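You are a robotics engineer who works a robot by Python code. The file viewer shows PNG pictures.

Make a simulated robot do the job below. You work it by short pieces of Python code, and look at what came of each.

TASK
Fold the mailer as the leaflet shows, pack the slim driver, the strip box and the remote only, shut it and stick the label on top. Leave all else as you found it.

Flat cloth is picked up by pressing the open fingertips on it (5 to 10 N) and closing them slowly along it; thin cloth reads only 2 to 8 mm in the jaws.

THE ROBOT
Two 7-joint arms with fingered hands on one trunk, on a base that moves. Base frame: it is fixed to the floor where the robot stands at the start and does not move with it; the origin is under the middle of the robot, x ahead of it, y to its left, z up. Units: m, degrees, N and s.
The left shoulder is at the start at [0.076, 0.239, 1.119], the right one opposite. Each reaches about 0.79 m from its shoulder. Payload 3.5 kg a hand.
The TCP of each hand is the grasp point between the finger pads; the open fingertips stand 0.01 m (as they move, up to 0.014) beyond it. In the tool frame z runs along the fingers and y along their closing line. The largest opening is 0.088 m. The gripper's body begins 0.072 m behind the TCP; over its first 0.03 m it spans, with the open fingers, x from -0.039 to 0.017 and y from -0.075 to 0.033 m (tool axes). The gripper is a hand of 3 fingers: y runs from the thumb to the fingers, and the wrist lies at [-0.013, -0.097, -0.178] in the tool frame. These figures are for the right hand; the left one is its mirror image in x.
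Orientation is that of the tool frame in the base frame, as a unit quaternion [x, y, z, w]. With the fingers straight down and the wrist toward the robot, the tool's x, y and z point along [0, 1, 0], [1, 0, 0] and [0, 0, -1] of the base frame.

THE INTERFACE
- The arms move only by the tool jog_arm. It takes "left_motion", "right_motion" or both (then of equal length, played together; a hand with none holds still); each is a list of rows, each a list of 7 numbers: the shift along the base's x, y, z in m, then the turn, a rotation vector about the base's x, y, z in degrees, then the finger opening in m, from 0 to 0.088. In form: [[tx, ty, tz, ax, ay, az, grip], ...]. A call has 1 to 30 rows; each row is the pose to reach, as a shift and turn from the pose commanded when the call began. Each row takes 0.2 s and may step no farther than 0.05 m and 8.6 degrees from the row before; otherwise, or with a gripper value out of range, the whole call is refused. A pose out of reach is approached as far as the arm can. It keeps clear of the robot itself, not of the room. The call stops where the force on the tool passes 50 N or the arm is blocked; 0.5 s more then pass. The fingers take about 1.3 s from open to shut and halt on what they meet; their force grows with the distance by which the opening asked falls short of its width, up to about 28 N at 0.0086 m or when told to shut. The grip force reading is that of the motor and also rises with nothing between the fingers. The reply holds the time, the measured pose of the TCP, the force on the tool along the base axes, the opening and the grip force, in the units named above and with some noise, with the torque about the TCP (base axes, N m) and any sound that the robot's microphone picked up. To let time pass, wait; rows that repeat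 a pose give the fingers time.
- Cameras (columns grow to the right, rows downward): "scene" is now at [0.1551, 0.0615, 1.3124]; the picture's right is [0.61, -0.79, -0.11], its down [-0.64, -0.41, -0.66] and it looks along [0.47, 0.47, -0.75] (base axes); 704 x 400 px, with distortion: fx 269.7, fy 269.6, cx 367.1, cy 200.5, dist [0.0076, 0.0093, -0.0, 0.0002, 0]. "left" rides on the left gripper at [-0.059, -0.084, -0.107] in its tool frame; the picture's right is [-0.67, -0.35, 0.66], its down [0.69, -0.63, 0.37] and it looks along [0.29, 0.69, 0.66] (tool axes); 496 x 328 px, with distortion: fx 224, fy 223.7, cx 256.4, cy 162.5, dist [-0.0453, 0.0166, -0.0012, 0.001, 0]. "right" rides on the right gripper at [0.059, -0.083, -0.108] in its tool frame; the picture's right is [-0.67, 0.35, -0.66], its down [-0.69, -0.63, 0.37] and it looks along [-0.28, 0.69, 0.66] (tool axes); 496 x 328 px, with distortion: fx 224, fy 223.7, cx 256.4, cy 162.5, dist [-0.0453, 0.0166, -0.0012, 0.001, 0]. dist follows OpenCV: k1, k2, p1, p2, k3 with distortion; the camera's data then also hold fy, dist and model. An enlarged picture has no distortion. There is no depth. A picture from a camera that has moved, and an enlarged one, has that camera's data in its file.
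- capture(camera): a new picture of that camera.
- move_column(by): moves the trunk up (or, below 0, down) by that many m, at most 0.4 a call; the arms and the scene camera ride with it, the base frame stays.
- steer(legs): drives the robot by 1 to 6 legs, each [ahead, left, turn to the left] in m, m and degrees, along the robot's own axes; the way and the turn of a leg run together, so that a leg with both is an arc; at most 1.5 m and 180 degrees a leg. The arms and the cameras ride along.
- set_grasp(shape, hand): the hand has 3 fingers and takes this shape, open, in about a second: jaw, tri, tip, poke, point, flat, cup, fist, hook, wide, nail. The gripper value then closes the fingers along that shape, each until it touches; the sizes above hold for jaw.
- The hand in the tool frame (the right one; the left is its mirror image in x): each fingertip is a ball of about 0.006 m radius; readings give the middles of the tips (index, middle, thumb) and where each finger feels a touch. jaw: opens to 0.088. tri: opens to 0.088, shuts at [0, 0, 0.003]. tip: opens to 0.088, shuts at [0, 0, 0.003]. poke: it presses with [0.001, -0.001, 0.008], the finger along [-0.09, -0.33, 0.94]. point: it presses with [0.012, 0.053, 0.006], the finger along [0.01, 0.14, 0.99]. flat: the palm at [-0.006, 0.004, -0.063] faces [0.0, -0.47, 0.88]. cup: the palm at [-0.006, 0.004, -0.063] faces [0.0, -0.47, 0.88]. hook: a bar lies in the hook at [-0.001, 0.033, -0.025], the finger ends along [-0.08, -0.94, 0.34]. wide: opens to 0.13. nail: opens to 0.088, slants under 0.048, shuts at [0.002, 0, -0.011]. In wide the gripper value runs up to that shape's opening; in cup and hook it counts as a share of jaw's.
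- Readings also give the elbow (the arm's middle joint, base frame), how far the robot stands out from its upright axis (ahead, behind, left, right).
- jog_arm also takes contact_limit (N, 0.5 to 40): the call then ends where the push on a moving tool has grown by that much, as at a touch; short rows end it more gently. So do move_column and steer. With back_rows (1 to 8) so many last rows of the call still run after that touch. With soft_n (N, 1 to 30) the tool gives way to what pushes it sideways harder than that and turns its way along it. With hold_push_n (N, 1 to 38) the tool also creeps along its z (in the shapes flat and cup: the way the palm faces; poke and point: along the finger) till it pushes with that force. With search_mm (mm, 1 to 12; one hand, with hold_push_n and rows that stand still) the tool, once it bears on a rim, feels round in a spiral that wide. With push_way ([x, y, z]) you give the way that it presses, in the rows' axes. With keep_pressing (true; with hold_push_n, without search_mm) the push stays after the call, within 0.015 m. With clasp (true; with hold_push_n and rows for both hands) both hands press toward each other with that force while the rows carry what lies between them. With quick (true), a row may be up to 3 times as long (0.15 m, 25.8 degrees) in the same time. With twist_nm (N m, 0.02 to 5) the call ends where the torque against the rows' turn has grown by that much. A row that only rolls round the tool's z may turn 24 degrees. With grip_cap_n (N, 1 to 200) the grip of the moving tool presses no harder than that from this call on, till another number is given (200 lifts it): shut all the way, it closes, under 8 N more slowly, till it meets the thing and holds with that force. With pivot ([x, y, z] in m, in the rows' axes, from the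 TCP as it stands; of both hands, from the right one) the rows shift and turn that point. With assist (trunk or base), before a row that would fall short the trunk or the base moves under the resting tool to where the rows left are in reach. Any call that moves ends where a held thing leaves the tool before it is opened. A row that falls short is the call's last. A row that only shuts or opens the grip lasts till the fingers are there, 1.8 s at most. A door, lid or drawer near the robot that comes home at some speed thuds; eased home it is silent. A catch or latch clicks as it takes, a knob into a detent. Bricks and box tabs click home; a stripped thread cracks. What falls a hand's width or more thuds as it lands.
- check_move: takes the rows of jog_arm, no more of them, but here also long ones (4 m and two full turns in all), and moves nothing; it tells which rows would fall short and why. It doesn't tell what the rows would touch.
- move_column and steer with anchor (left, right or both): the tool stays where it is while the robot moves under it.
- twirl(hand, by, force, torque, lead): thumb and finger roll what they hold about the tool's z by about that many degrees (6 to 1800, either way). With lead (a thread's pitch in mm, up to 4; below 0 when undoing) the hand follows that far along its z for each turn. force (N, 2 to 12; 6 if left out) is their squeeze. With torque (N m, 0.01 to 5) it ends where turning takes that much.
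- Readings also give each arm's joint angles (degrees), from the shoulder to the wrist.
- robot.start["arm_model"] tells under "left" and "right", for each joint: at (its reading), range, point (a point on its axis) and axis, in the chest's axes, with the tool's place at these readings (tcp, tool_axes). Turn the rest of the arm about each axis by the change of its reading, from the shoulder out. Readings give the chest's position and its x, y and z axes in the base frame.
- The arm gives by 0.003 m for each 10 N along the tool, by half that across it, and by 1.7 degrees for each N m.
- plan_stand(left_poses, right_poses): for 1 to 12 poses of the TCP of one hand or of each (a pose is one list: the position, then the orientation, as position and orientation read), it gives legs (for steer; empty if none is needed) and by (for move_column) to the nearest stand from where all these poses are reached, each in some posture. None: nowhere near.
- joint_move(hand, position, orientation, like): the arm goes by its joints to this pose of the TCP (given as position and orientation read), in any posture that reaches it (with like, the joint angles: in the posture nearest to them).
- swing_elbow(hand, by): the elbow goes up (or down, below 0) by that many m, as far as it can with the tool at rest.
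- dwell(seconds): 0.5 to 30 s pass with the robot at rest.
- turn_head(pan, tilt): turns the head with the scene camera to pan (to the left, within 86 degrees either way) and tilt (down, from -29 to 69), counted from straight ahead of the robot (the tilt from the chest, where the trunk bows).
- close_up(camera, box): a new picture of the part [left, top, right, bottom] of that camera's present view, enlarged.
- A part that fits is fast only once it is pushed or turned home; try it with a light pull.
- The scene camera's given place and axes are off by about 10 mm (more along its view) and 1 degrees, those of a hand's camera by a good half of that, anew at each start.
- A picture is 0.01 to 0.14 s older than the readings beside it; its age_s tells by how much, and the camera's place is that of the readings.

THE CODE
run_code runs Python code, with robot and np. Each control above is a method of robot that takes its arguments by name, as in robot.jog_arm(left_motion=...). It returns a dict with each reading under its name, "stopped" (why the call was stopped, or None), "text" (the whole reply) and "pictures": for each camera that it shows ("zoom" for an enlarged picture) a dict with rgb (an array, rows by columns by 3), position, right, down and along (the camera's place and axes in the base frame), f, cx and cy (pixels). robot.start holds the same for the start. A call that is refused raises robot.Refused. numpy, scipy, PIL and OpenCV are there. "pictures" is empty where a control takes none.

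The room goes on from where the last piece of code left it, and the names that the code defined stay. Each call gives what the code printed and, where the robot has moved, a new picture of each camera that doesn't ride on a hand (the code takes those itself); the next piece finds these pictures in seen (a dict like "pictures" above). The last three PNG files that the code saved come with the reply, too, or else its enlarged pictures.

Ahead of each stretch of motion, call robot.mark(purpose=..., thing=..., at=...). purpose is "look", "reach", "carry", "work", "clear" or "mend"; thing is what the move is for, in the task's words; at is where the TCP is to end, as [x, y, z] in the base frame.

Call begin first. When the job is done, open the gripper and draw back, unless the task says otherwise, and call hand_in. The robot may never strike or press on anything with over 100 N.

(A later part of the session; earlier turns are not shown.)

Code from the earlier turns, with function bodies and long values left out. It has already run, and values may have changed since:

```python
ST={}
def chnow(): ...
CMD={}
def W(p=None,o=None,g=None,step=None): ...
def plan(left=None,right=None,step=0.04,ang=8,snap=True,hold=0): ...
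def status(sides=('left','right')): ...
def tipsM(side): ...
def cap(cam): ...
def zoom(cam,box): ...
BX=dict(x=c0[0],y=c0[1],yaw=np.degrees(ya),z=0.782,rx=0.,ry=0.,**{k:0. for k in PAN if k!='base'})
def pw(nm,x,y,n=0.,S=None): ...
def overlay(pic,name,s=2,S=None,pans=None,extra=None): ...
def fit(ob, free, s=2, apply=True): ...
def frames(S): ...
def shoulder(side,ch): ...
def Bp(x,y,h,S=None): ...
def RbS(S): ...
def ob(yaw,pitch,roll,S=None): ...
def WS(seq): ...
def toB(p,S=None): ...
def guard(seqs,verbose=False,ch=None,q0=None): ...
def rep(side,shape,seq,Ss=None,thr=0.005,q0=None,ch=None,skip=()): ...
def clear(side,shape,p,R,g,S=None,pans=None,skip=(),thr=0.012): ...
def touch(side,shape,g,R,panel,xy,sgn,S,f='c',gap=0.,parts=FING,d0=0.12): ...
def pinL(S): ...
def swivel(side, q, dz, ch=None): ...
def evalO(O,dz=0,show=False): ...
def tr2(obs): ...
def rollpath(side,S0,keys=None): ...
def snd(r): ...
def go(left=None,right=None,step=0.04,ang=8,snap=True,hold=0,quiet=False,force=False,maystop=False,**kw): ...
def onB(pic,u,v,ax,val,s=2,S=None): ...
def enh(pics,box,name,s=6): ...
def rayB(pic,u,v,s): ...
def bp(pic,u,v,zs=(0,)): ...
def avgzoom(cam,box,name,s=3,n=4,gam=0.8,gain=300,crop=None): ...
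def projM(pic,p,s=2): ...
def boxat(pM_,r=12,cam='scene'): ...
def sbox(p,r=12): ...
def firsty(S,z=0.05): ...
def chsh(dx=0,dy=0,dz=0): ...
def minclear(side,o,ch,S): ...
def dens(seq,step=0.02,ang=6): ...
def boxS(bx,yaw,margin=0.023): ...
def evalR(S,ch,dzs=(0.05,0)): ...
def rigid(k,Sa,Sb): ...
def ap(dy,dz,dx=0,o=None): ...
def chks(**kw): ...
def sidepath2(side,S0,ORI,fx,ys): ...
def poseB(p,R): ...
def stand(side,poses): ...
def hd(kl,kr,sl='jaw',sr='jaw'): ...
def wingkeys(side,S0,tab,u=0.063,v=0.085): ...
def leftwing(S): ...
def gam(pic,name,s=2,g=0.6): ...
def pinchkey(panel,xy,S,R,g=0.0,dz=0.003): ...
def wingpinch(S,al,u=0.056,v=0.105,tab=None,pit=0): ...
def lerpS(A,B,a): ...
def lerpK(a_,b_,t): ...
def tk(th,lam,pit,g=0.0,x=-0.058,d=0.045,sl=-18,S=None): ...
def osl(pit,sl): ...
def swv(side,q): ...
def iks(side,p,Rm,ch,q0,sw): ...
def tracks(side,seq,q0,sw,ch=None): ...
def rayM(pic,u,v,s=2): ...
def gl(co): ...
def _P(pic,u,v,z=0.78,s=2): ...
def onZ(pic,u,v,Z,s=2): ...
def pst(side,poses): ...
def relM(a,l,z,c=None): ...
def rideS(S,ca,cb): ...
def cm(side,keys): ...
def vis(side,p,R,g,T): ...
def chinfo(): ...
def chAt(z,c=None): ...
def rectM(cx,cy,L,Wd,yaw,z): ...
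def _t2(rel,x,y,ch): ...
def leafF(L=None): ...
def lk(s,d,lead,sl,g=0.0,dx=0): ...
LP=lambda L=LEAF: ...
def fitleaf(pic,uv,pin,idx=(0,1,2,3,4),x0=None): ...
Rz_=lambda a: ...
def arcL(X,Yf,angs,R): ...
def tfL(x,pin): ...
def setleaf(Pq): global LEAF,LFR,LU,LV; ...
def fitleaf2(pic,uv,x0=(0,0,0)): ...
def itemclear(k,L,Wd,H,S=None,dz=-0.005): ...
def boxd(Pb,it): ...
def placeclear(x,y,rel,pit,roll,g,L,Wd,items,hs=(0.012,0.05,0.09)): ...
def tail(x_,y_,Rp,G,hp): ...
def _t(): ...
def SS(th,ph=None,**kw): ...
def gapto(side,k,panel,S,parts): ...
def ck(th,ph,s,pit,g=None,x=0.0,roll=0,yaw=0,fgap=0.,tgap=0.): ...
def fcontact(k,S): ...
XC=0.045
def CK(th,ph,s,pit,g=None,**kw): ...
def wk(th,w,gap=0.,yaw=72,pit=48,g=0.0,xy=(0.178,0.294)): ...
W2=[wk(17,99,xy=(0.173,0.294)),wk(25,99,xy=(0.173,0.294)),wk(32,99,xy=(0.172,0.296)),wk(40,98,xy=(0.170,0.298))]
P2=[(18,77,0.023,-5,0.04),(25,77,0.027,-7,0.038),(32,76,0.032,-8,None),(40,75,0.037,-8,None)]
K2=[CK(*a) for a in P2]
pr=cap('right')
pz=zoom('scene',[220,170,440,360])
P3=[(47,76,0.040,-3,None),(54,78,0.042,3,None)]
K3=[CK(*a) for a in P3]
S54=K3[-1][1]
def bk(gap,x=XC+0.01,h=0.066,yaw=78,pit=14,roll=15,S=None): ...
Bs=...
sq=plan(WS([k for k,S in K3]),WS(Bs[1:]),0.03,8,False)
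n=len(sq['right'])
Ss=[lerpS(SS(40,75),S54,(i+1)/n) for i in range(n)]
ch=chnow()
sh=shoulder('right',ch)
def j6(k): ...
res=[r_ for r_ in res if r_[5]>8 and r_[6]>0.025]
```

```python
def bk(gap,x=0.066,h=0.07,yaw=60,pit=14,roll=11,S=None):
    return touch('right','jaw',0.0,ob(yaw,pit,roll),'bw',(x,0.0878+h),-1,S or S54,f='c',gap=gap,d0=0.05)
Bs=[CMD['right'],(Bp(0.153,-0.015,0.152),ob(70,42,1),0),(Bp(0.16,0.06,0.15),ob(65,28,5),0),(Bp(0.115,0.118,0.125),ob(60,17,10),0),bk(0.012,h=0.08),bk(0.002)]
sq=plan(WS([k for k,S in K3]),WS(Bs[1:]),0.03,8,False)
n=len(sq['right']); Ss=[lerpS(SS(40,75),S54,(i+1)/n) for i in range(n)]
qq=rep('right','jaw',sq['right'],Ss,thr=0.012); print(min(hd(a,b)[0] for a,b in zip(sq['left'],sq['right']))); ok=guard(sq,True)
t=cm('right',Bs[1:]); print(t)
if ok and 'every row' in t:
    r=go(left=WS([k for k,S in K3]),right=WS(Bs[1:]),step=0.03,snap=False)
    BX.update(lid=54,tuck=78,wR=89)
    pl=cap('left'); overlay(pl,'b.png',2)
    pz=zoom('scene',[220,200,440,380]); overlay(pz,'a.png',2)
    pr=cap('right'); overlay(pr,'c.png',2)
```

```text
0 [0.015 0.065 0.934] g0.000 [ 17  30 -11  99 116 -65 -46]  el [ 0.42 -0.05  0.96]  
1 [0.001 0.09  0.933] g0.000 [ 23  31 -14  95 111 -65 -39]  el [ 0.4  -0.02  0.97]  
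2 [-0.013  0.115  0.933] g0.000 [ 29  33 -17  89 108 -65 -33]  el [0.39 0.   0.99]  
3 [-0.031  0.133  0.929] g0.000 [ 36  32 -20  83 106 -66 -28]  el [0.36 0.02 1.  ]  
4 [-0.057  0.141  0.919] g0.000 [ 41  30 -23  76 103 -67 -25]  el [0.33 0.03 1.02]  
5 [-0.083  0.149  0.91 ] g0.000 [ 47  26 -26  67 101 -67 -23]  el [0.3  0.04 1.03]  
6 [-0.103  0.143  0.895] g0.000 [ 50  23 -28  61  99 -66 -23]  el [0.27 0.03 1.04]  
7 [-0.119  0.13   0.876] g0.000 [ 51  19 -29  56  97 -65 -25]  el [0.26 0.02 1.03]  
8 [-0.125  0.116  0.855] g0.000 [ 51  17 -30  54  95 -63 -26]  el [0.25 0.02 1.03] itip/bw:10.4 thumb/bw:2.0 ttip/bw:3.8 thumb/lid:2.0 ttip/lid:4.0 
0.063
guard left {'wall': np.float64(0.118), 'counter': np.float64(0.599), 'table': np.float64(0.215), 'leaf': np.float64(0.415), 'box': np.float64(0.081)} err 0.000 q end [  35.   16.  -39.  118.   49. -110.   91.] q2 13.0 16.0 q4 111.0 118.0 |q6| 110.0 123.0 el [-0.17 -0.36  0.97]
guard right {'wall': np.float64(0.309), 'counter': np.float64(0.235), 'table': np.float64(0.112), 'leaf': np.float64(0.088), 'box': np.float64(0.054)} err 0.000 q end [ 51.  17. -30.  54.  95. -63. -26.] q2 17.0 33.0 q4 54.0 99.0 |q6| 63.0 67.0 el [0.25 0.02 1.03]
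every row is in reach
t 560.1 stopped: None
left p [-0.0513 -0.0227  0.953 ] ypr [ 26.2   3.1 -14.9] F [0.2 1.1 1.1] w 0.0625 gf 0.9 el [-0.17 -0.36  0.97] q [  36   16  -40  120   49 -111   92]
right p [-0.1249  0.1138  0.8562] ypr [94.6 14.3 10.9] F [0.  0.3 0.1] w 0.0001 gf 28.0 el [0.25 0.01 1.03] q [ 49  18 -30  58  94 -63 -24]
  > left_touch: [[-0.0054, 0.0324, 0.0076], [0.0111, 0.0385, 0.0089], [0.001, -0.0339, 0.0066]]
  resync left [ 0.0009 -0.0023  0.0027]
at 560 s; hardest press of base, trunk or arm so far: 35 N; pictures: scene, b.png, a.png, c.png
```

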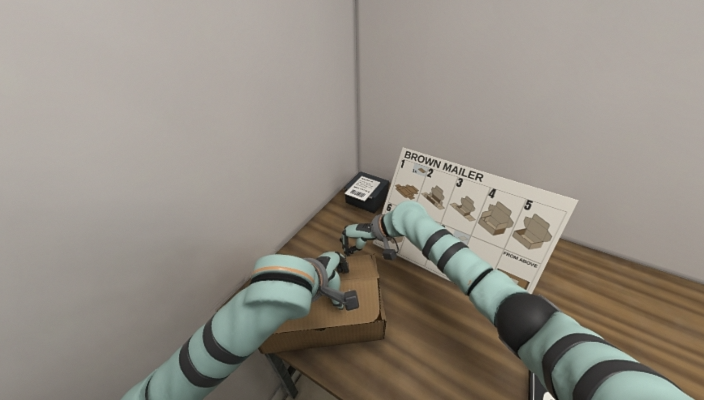

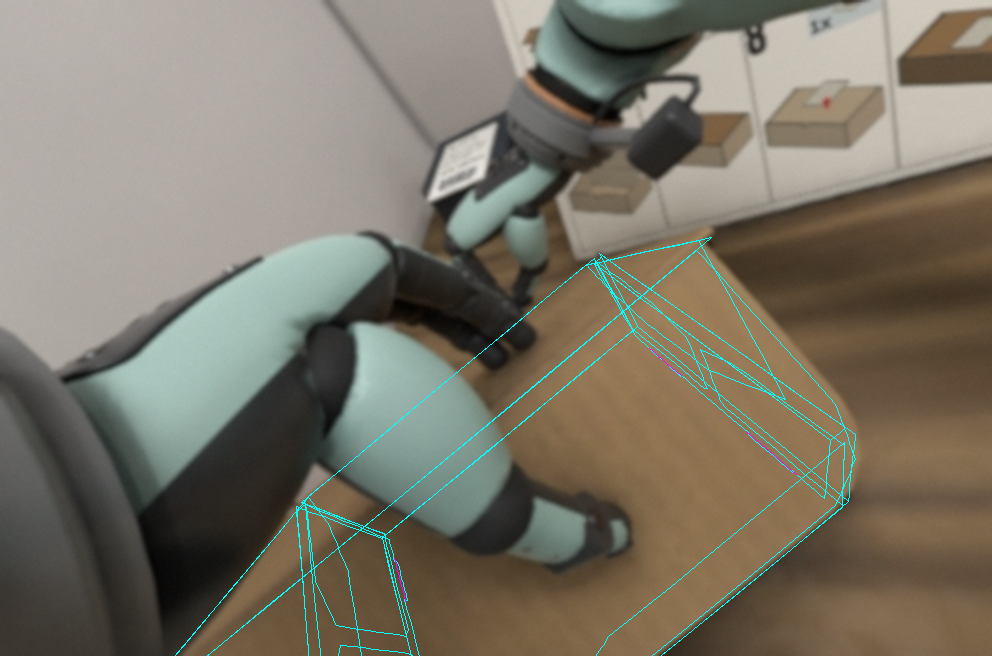

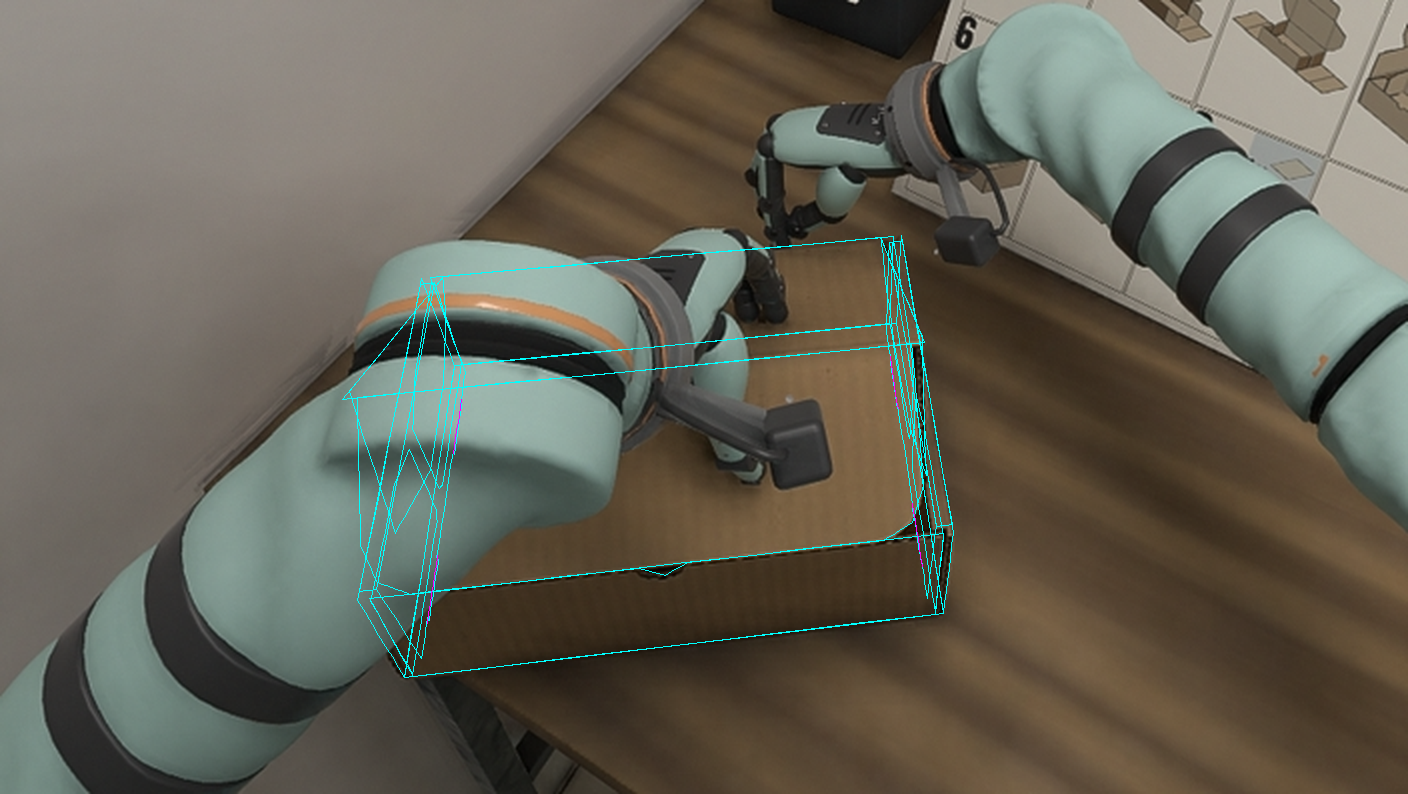

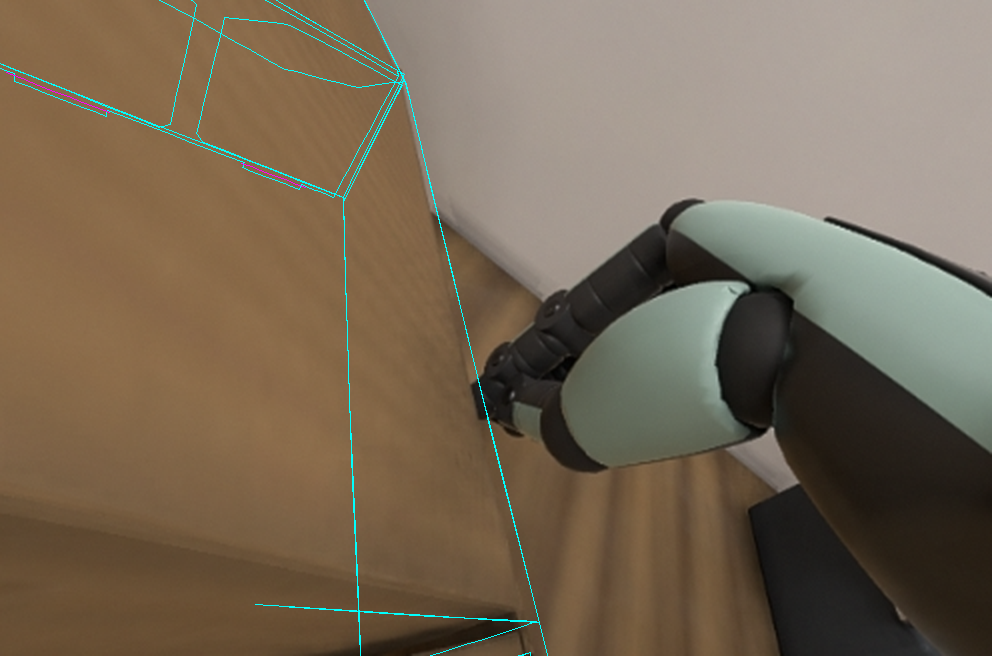

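```python
P4=[(55,88,0.043,7,None),(56,97,0.044,11,None),(57,107,0.045,14,None)]
K4=[CK(*a) for a in P4]
for (k,S),a in zip(K4,P4): print(a,toB(k[0]).round(4),round(k[2],3),fcontact(k,S),toB(pw('tuck',0,0.423,0,S)).round(4),clear('left','jaw',*k,S,thr=0.006))
kb=bk(-0.001)
r=go(left=WS([k for k,S in K4]),right=WS([kb]),step=0.01,hold=1,contact_limit=8,maystop=True)
BX.update(lid=57,tuck=107)
pl=cap('left'); overlay(pl,'b.png',2,pans=['lid','tuck','fw'])
pz=zoom('scene',[290,250,410,360]); overlay(pz,'a.png',2,pans=['lid','tuck','fw'])
print(ST['left_fingertips'])
```

```text
(55, 88, 0.043, 7, None) [ 0.0484 -0.044   0.161 ] 0.066 (np.float64(0.047), np.float64(0.002)) [ 0.     -0.0988  0.1192] {('itip', 'lid'): 2.0, ('mtip', 'lid'): 0.1, ('ttip', 'tuck'): 0.0}
(56, 97, 0.044, 11, None) [ 0.0476 -0.0415  0.1551] 0.065 (np.float64(0.051), np.float64(0.0023)) [ 0.     -0.0886  0.1094] {('itip', 'lid'): 2.3, ('mtip', 'lid'): 0.3, ('ttip', 'tuck'): 0.0}
(57, 107, 0.045, 14, None) [ 0.047  -0.0371  0.1489] 0.064 (np.float64(0.057), np.float64(0.0027)) [-0.     -0.076   0.1013] {('itip', 'lid'): 2.7, ('mtip', 'lid'): 0.7, ('ttip', 'tuck'): 0.0}
t 561.8 stopped: None
left p [-0.0571 -0.0153  0.9292] ypr [ 26.5  13.9 -14.8] F [ 1.8 -2.1  2.5] w 0.0662 gf 0.1 el [-0.18 -0.39  0.96] q [ 32  20 -47 119  29 -96  91]
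right p [-0.1233  0.1135  0.8555] ypr [94.7 14.3 10.9] F [-1.9  2.2  0.6] w 0.0001 gf 28.0 el [0.25 0.01 1.02] q [ 49  18 -30  58  94 -63 -24]
  > left_touch: [-, -, [0.0003, -0.0392, 0.0055]]
  > right_touch: [-, -, [0.0051, -0.0115, -0.0164]]
[[-0.0059, 0.0362, 0.003], [0.0089, 0.038, 0.0028], [-0.0008, -0.0423, 0.0022]]
at 562 s; hardest press of base, trunk or arm so far: 35 N; pictures: scene, b.png, a.png
```

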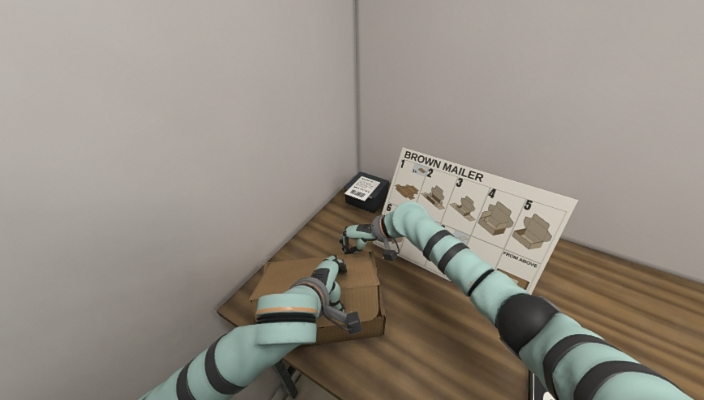

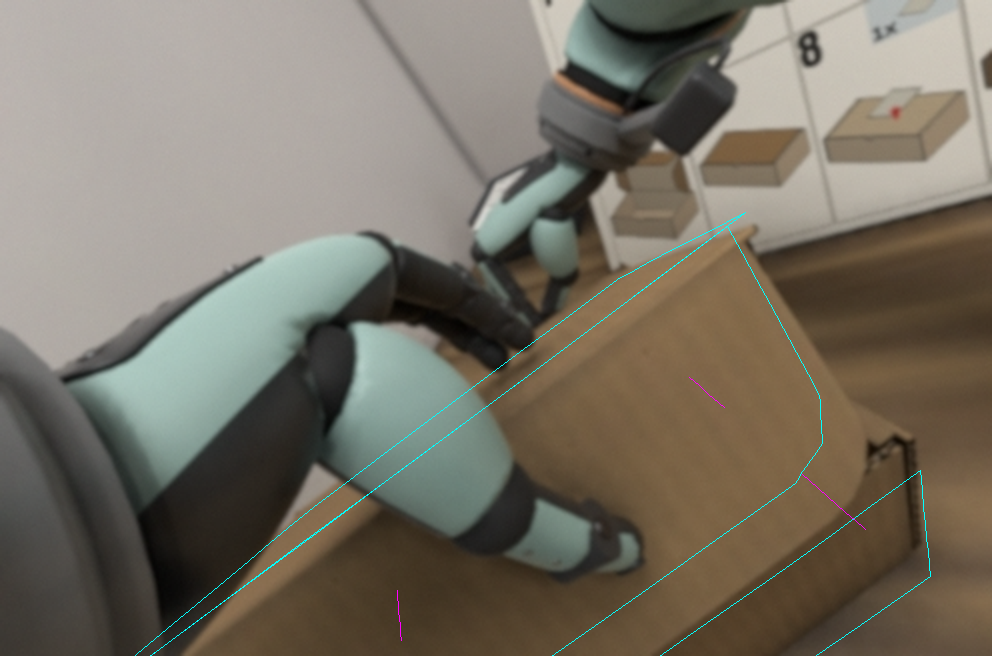

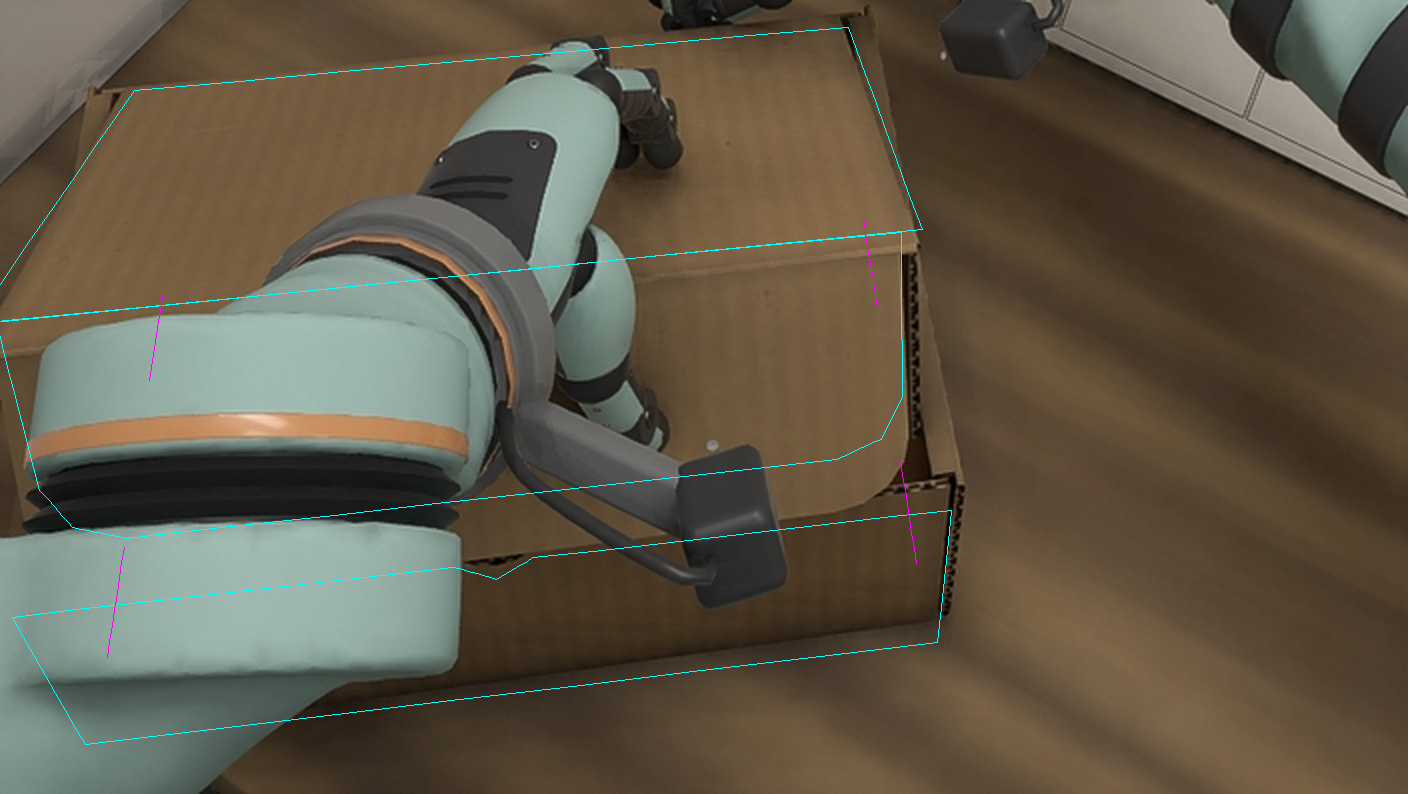

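```python
BX.update(lid=62,tuck=93)
fit([(pz,'fw',(0.13,-0.1735),(951,479)),(pz,'fw',(0.13,-0.0878),(944,618)),(pz,'lid',(0.1227,0.174),(845,17)),(pz,'lid',(-0.1227,0.174),(121,92)),(pz,'lid',(0.1227,0.343),(918,245)),(pz,'tuck',(0.098,0.423),(835,512)),
     (pl,'fw',(0.13,-0.1735),(903,440)),(pl,'fw',(0.13,-0.0878),(915,548)),(pl,'lid',(0.1227,0.343),(753,230)),(pl,'tuck',(0.098,0.423),(848,505))],['x','y','yaw','rx','lid','tuck'])
print('tip',toB(pw('tuck',0,0.423,0)).round(4))
for s_ in ('left','right'): print(s_,[toB(t).round(4) for t in tipsM(s_)])
tt=tipsM('left'); F_=frames(BX)
print('thumb on tuck',((tt[2]-F_['tuck'][1])@F_['tuck'][0]-[0,0.343,0]).round(4),'fingers on lid',((tt[:2]-F_['lid'][1])@F_['lid'][0]-[0,0.343,0]).round(4))
overlay(pz,'a.png',2,pans=['lid','tuck','fw'])
avgzoom('left',[380,180,496,290],'b.png',s=2,gam=0.7)
avgzoom('scene',[360,300,400,340],'c.png',s=1,gam=0.6)
```

```text
{'x': -0.1207, 'y': -0.0073, 'yaw': 36.6655, 'rx': -0.3033, 'lid': 60.7814, 'tuck': 91.6905} res mm [ 2.1  0.1 -0.1 -1.3 -2.7 -2.4  1.8  0.4  2.6 -1.7  6.1 -0.9 -1.   1.8
  0.4  3.2  0.   0.8 -0.8  3.5]
tip [ 0.     -0.0967  0.0978]
left [array([ 0.0567, -0.0107,  0.1541]), array([ 0.0428, -0.0064,  0.1509]), array([ 0.0429, -0.0857,  0.1348])]
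right [array([0.069 , 0.0924, 0.0731]), array([0.0713, 0.1061, 0.071 ]), array([0.0685, 0.1006, 0.0744])]
thumb on tuck [ 0.0429  0.042  -0.0074] fingers on lid [[ 0.0567 -0.0499 -0.0112]
 [ 0.0428 -0.0552 -0.0105]]
at 562 s; hardest press of base, trunk or arm so far: 35 N; pictures: a.png, b.png, c.png
```

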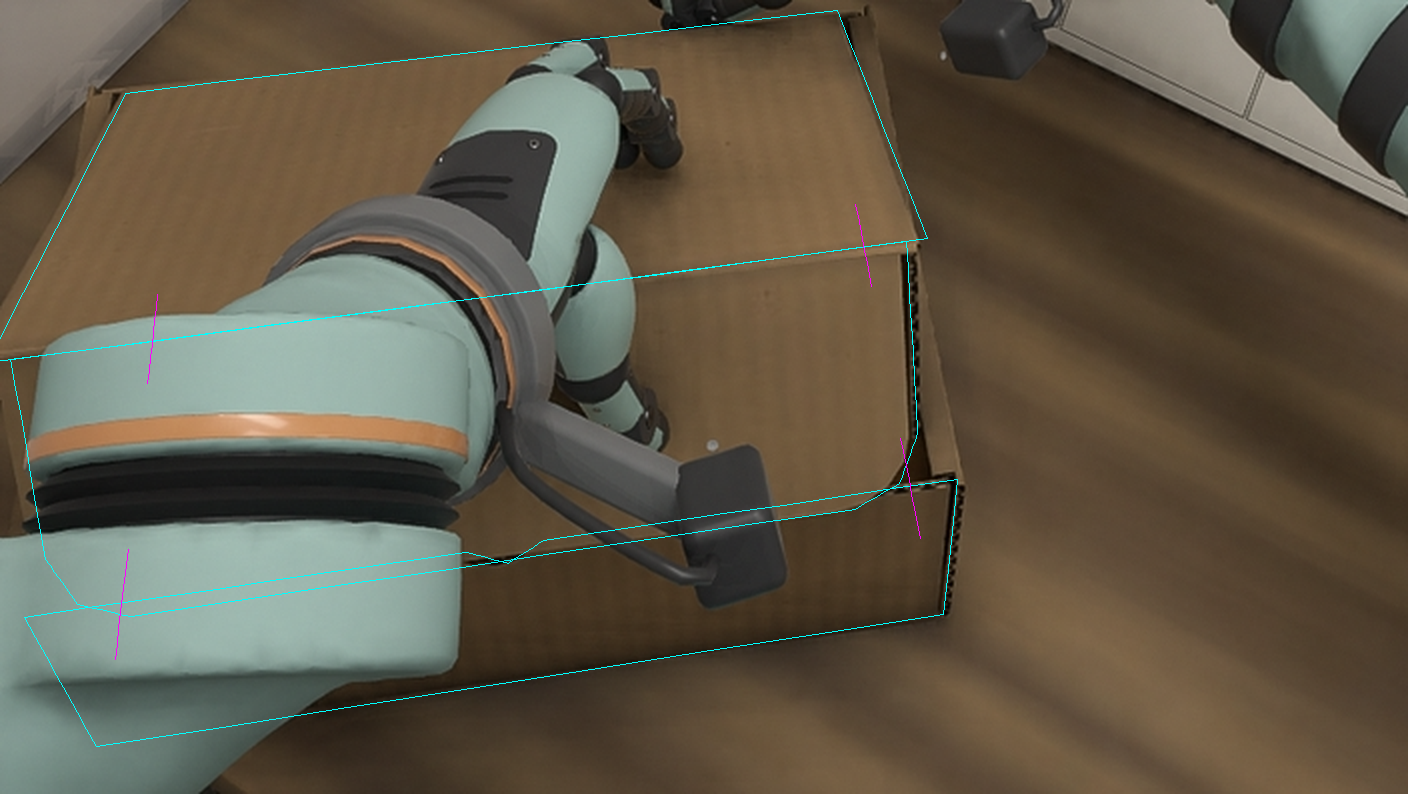

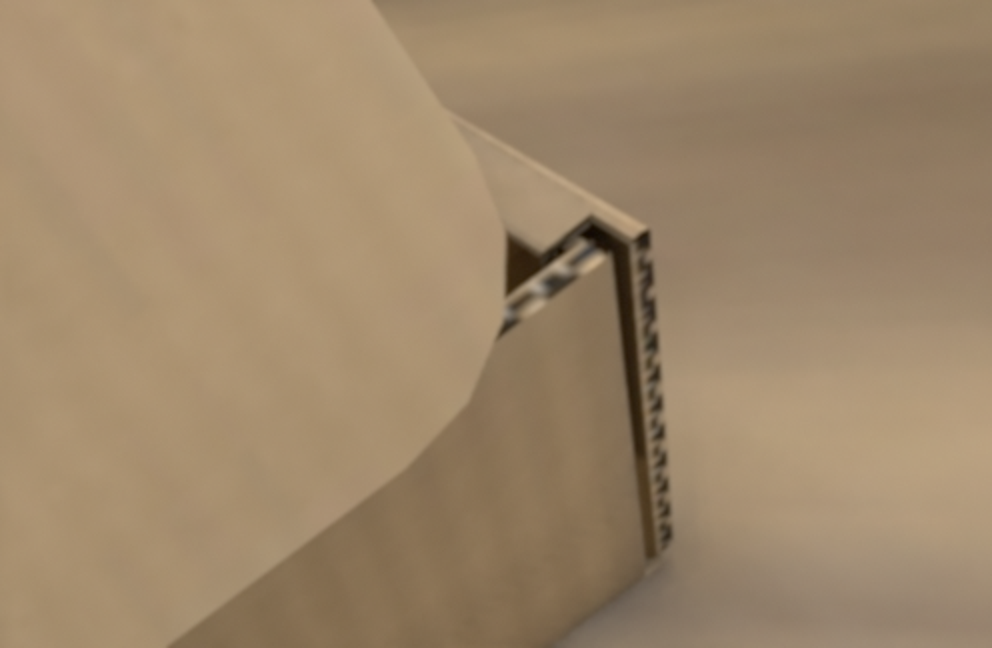

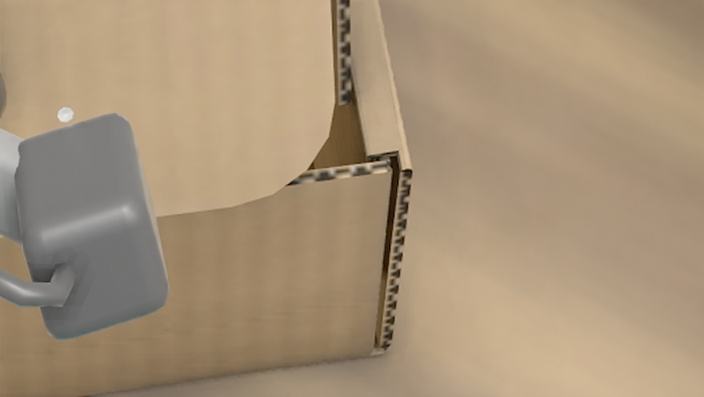

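```python
Rb=RbS(BX)
pL,RL,gL=CMD['left']; pR,RR,gR=CMD['right']
r=go(left=[W(pL+Rb@[0,0.007,0.003],RL,gL),W(pL+Rb@[0,0.016,0.005],RL,gL)],right=[W(pR+Rb@[0,-0.002,0],RR,gR)],step=0.005,hold=1,contact_limit=6,maystop=True)
BX.update(lid=59,tuck=105)
pl=cap('left'); overlay(pl,'b.png',2,pans=['lid','tuck','fw'])
pz=zoom('scene',[290,250,410,360]); overlay(pz,'a.png',2,pans=['lid','tuck','fw'])
avgzoom('left',[380,180,496,290],'c.png',s=2,gam=0.7)
print(ST['left_fingertips'])
```

```text
t 563.1 stopped: None
left p [-0.0671 -0.0026  0.9367] ypr [ 26.4  13.6 -14.9] F [ 3.6 -5.7  3.3] w 0.064 gf 0.1 el [-0.19 -0.38  0.97] q [ 34  19 -45 117  31 -95  90]
right p [-0.1225  0.1113  0.8557] ypr [94.7 14.3 10.9] F [-3.3  6.   0.9] w 0.0001 gf 28.3 el [0.26 0.01 1.02] q [ 49  18 -30  59  94 -63 -23]
  > left_touch: [-, -, [0.0017, -0.0392, 0.0033]]
  > right_touch: [-, -, [0.0052, -0.0106, -0.0155]]
[[-0.0059, 0.0362, 0.003], [0.0089, 0.038, 0.0028], [0.0015, -0.0419, 0.0025]]
at 563 s; hardest press of base, trunk or arm so far: 35 N; pictures: scene, b.png, a.png, c.png
```

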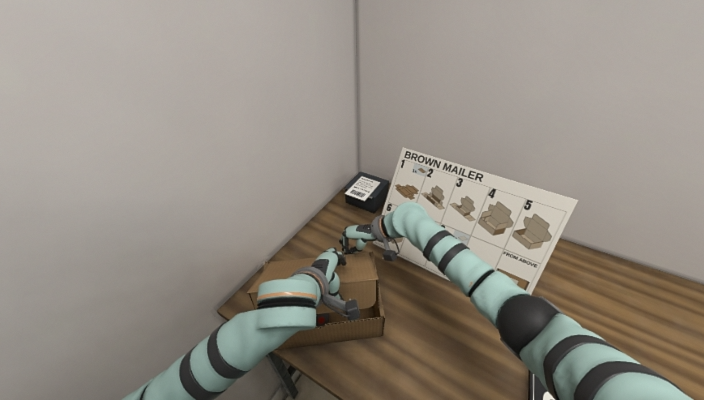

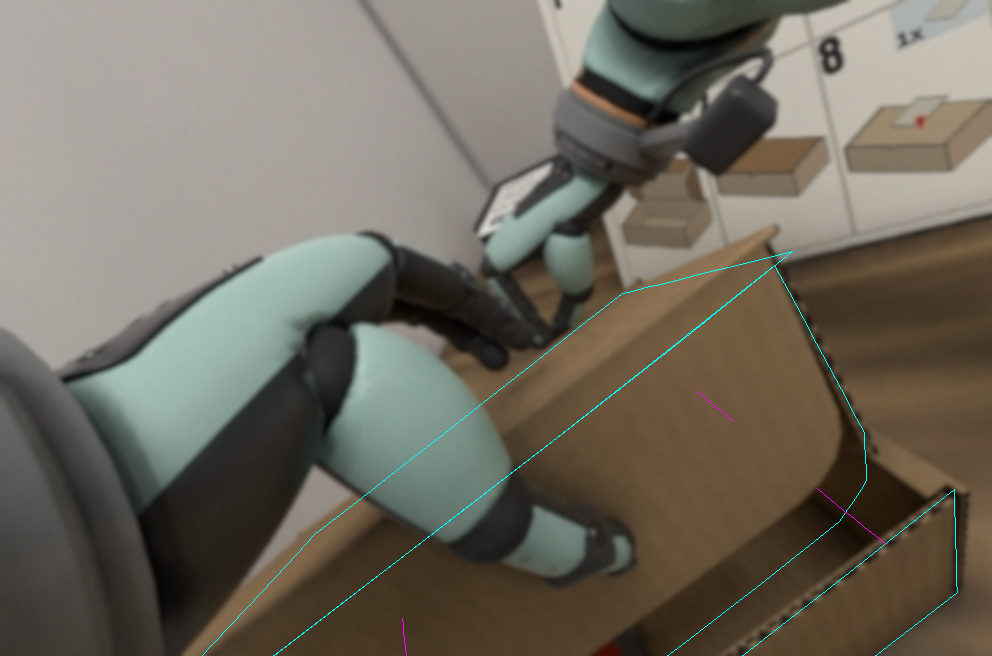

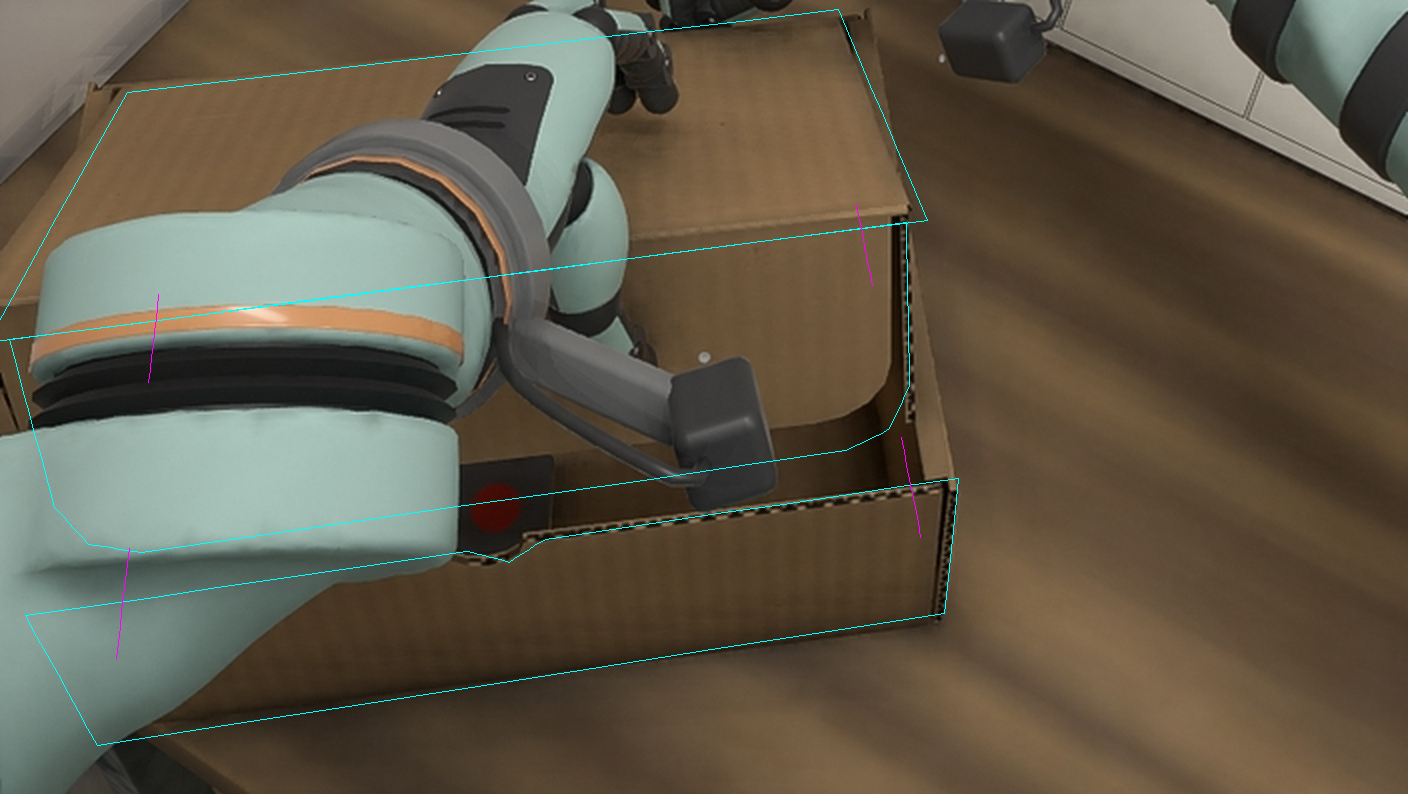

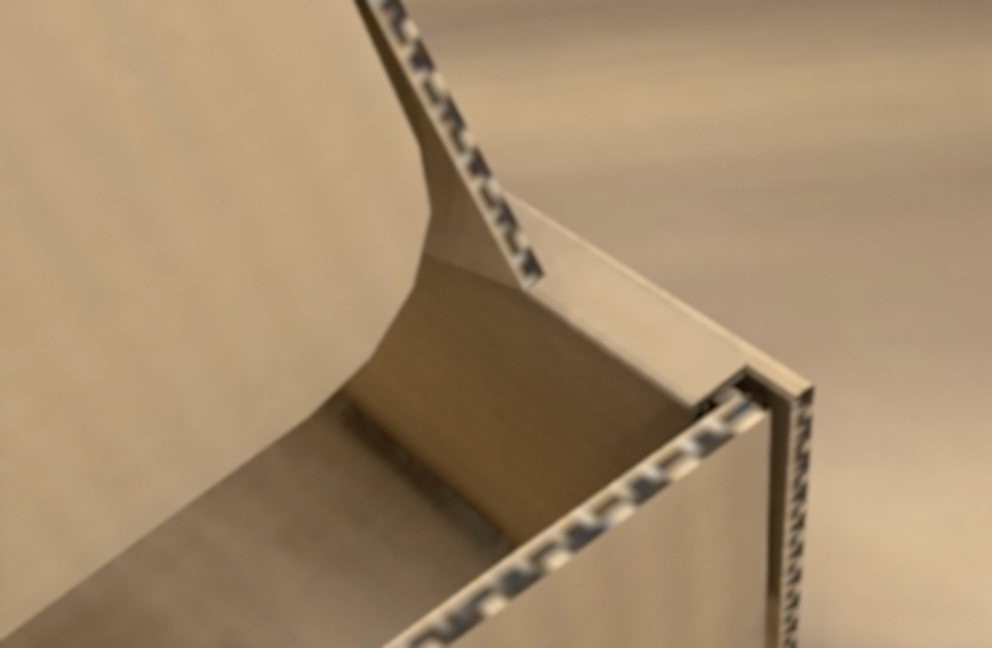

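```python
fit([(pz,'fw',(0.13,-0.1735),(944,484)),(pz,'fw',(0.13,-0.0878),(936,622)),(pz,'lid',(0.1227,0.174),(846,19)),(pz,'lid',(-0.1227,0.174),(120,89)),(pz,'lid',(0.1227,0.343),(910,208)),(pz,'tuck',(0.098,0.423),(826,421)),(pz,'fw',(0,-0.1635),(488,562)),
     (pl,'fw',(0.13,-0.1735),(953,495)),(pl,'lid',(0.1227,0.343),(776,229)),(pl,'tuck',(0.098,0.423),(812,492))],['x','y','yaw','rx','lid','tuck'])
print('tip',toB(pw('tuck',0,0.423,0)).round(4))
for s_ in ('left','right'): print(s_,[toB(t).round(4) for t in tipsM(s_)])
tt=tipsM('left'); F_=frames(BX)
print('thumb on tuck',((tt[2]-F_['tuck'][1])@F_['tuck'][0]-[0,0.343,0]).round(4),'fingers on lid',((tt[:2]-F_['lid'][1])@F_['lid'][0]-[0,0.343,0]).round(4))
print('cmd',toB(CMD['left'][0]).round(4),CMD['left'][2])
for a in [(BX['lid'],BX['tuck'],0.041,14,0.064),(62,107,0.042,16,None),(67,105,0.042,19,None),(72,103,0.042,22,None)]:
    k,S=CK(*a); print(a,toB(k[0]).round(4),round(k[2],3),fcontact(k,S),toB(pw('tuck',0,0.423,0,S)).round(4),clear('left','jaw',*k,S,thr=0.015))
```

```text
{'x': -0.1217, 'y': -0.0092, 'yaw': 35.7569, 'rx': -1.0127, 'lid': 57.0608, 'tuck': 111.1591} res mm [ 1.4  0.2  0.   0.4 -3.1 -1.   2.6  0.3  1.7 -1.6  1.6 -0.3  2.8 -0.
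  0.   2.  -1.5  2.7 -1.8  4. ]
tip [ 0.     -0.0704  0.0998]
left [array([0.0582, 0.0053, 0.1616]), array([0.0442, 0.0094, 0.1584]), array([ 0.0433, -0.0689,  0.141 ])]
right [array([0.0689, 0.0912, 0.0744]), array([0.071 , 0.105 , 0.0725]), array([0.0691, 0.0998, 0.0758])]
thumb on tuck [ 0.0433  0.0393 -0.007 ] fingers on lid [[ 0.0582 -0.0588 -0.0184]
 [ 0.0442 -0.0639 -0.018 ]]
cmd [ 0.0476 -0.0272  0.1535] 0.06399999999999997
(np.float64(57.0608237473098), np.float64(111.15911470030198), 0.041, 14, 0.064) [ 0.047  -0.0335  0.152 ] 0.064 (np.float64(0.057), np.float64(0.0078)) [ 0.     -0.0704  0.0998] {('itip', 'lid'): 7.8, ('thumb', 'lid'): 13.1, ('mtip', 'lid'): 5.9, ('thumb', 'tuck'): 9.9, ('ttip', 'tuck'): 0.0}
(62, 107, 0.042, 16, None) [ 0.0465 -0.042   0.1392] 0.062 (np.float64(0.056), np.float64(0.0024)) [ 0.     -0.0767  0.087 ] {('mid', 'lid'): 14.2, ('itip', 'lid'): 2.4, ('thumb', 'lid'): 14.4, ('mtip', 'lid'): 0.2, ('thumb', 'tuck'): 10.4, ('ttip', 'tuck'): 0.0}
(67, 105, 0.042, 19, None) [ 0.046  -0.045   0.1275] 0.066 (np.float64(0.06), np.float64(0.0031)) [ 0.     -0.0789  0.073 ] {('mid', 'lid'): 14.6, ('itip', 'lid'): 3.1, ('thumb', 'lid'): 13.4, ('mtip', 'lid'): 0.6, ('thumb', 'tuck'): 10.1, ('ttip', 'tuck'): 0.0}
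(72, 103, 0.042, 22, None) [ 0.0455 -0.0475  0.1154] 0.069 (np.float64(0.063), np.float64(0.0029)) [-0.     -0.0799  0.0587] {('ttip', 'fw'): 4.0, ('mid', 'lid'): 14.2, ('itip', 'lid'): 2.9, ('thumb', 'lid'): 12.6, ('mtip', 'lid'): 0.1, ('thumb', 'tuck'): 9.9, ('ttip', 'tuck'): 0.0}
at 563 s; hardest press of base, trunk or arm so far: 35 N; pictures: none, as the robot has not moved
```

```python
Rb=RbS(BX); off=Rb@np.array([0,0.0055,0.0])
K5=[CK(*a) for a in [(61,108.5,0.041,16,0.062),(65,106.5,0.041,18,0.063),(69.5,105,0.041,20,0.065)]]
r=go(left=[W(k[0]+off,k[1],k[2]) for k,S in K5],step=0.006,hold=1,contact_limit=6,maystop=True)
BX.update(lid=69.5,tuck=105)
pl=cap('left'); overlay(pl,'b.png',2,pans=['lid','tuck','fw'])
pz=zoom('scene',[290,250,410,360]); overlay(pz,'a.png',2,pans=['lid','tuck','fw'])
status(['right'])
```

```text
t 565.1 stopped: None
left p [-0.0614 -0.0151  0.9048] ypr [ 27.3  19.7 -14.7] F [ 0.8 -3.4  2.2] w 0.0649 gf 0.1 el [-0.18 -0.41  0.95] q [ 28  21 -51 117  14 -87  93]
  > left_touch: [-, [0.0113, 0.0373, 0.0095], [0.0, -0.0348, 0.0046]]
  > right_touch: [-, -, [0.005, -0.0114, -0.0154]]
t 565.1 stopped: None
right p [-0.1225  0.111   0.8557] ypr [94.6 14.3 10.9] F [-2.3  5.1  0.9] w 0.0001 gf 27.7 el [0.26 0.01 1.02] q [ 49  18 -30  59  94 -63 -23]
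  > left_touch: [-, [0.0113, 0.0373, 0.0095], [0.0, -0.0348, 0.0046]]
  > right_touch: [-, -, [0.005, -0.0114, -0.0154]]
at 565 s; hardest press of base, trunk or arm so far: 35 N; pictures: scene, b.png, a.png
```

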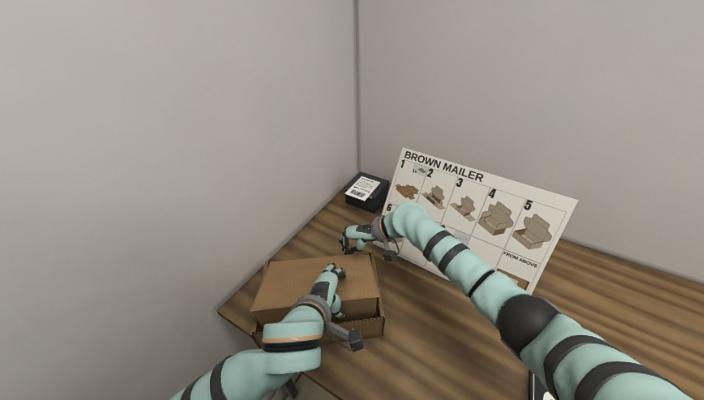

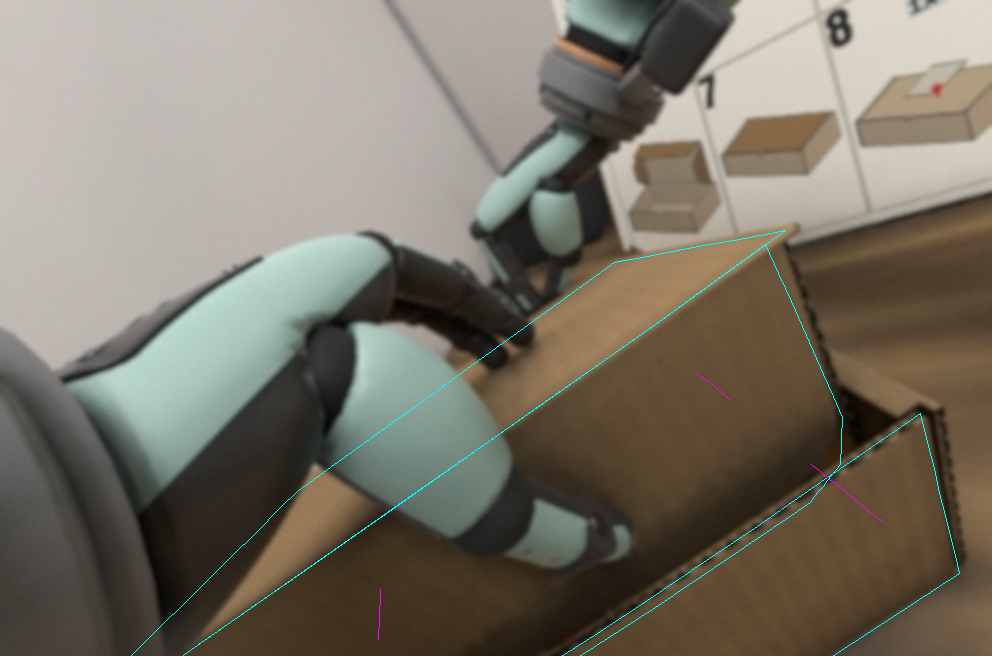

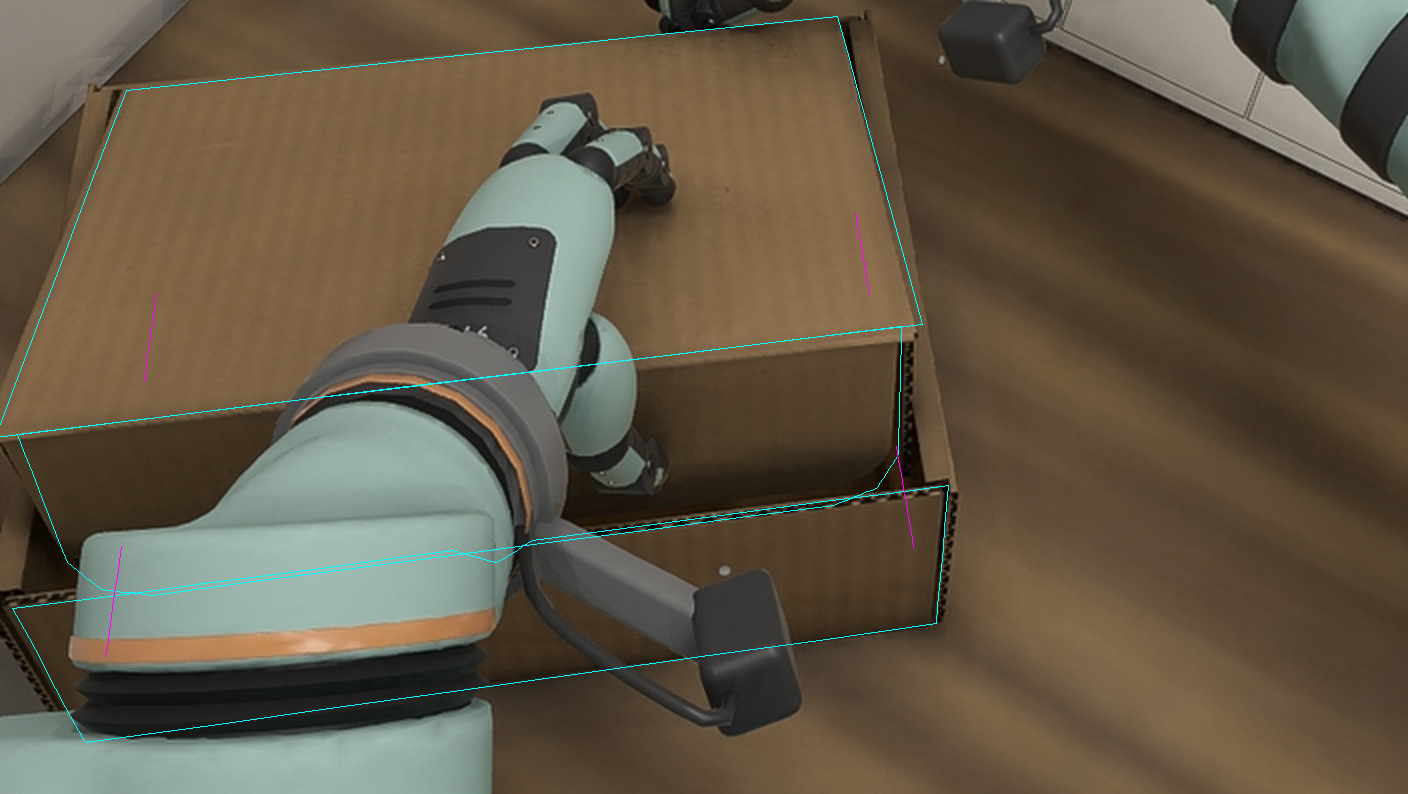

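```python
BX['rx']=0
FP=('itip','mtip','index','mid')
def lidk(th,s,pit,g,gap=0.,x=0.045,roll=-10,yaw=-7):
    S=SS(th,100); return touch('left','jaw',g,ob(yaw,pit,roll),'lid',(x,0.343-s),-1,S,f='f',gap=gap,parts=FP,d0=0.05),S
K6=[lidk(70.5,0.06,15,0.078,roll=-14),lidk(73,0.052,10,0.086,roll=-12),lidk(80,0.04,8,0.086),lidk(87,0.032,6,0.086,roll=-7)]
seq=[CMD['left']]+[k for k,S in K6]
for k,S in K6: print(toB(k[0]).round(4),clear('left','jaw',*k,S,thr=0.012))
pR,RR,gR=CMD['right']
r=go(left=WS([k for k,S in K6]),right=[W(pR+Rb@[0,0.004,0],RR,gR),W(pR+Rb@[0,0.006,0],RR,gR),W(pR+Rb@[0,0.007,0],RR,gR),W(pR+Rb@[0,0.008,0],RR,gR)],step=0.008,contact_limit=10,maystop=True)
BX.update(lid=87,tuck=94)
pl=cap('left'); overlay(pl,'b.png',2,pans=['lid','tuck','fw'])
pz=zoom('scene',[240,240,410,370]); overlay(pz,'a.png',2,pans=['lid','fw'])
print([toB(t).round(4) for t in tipsM('left')])
```

```text
[ 0.0437 -0.0559  0.1232] {('itip', 'lid'): 2.6, ('mtip', 'lid'): 0.0}
[ 0.0422 -0.0698  0.1239] {('itip', 'lid'): 2.3, ('mtip', 'lid'): 0.0}
[ 0.0417 -0.0861  0.1138] {('itip', 'lid'): 2.1, ('mtip', 'lid'): 0.0}
[ 0.0413 -0.097   0.1   ] {('itip', 'lid'): 1.6, ('mtip', 'lid'): 0.0}
t 568.2 stopped: None
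left p [-0.0294 -0.0633  0.8813] ypr [28.7  6.2 -7.2] F [-0.6  1.1  2.4] w 0.0814 gf 0.0 el [-0.14 -0.41  0.94] q [  25   15  -52  120   28 -108   92]
right p [-0.1258  0.1184  0.8544] ypr [94.7 14.3 10.9] F [0.4 0.1 0.3] w 0.0001 gf 28.1 el [0.25 0.01 1.03] q [ 50  18 -29  55  95 -63 -26]
  > left_touch: [-, [0.0126, 0.0511, 0.0103], -]
[array([ 0.0535, -0.0535,  0.1009]), array([ 0.0393, -0.0483,  0.1002]), array([ 0.0383, -0.1466,  0.0932])]
at 568 s; hardest press of base, trunk or arm so far: 35 N; pictures: scene, b.png, a.png
```

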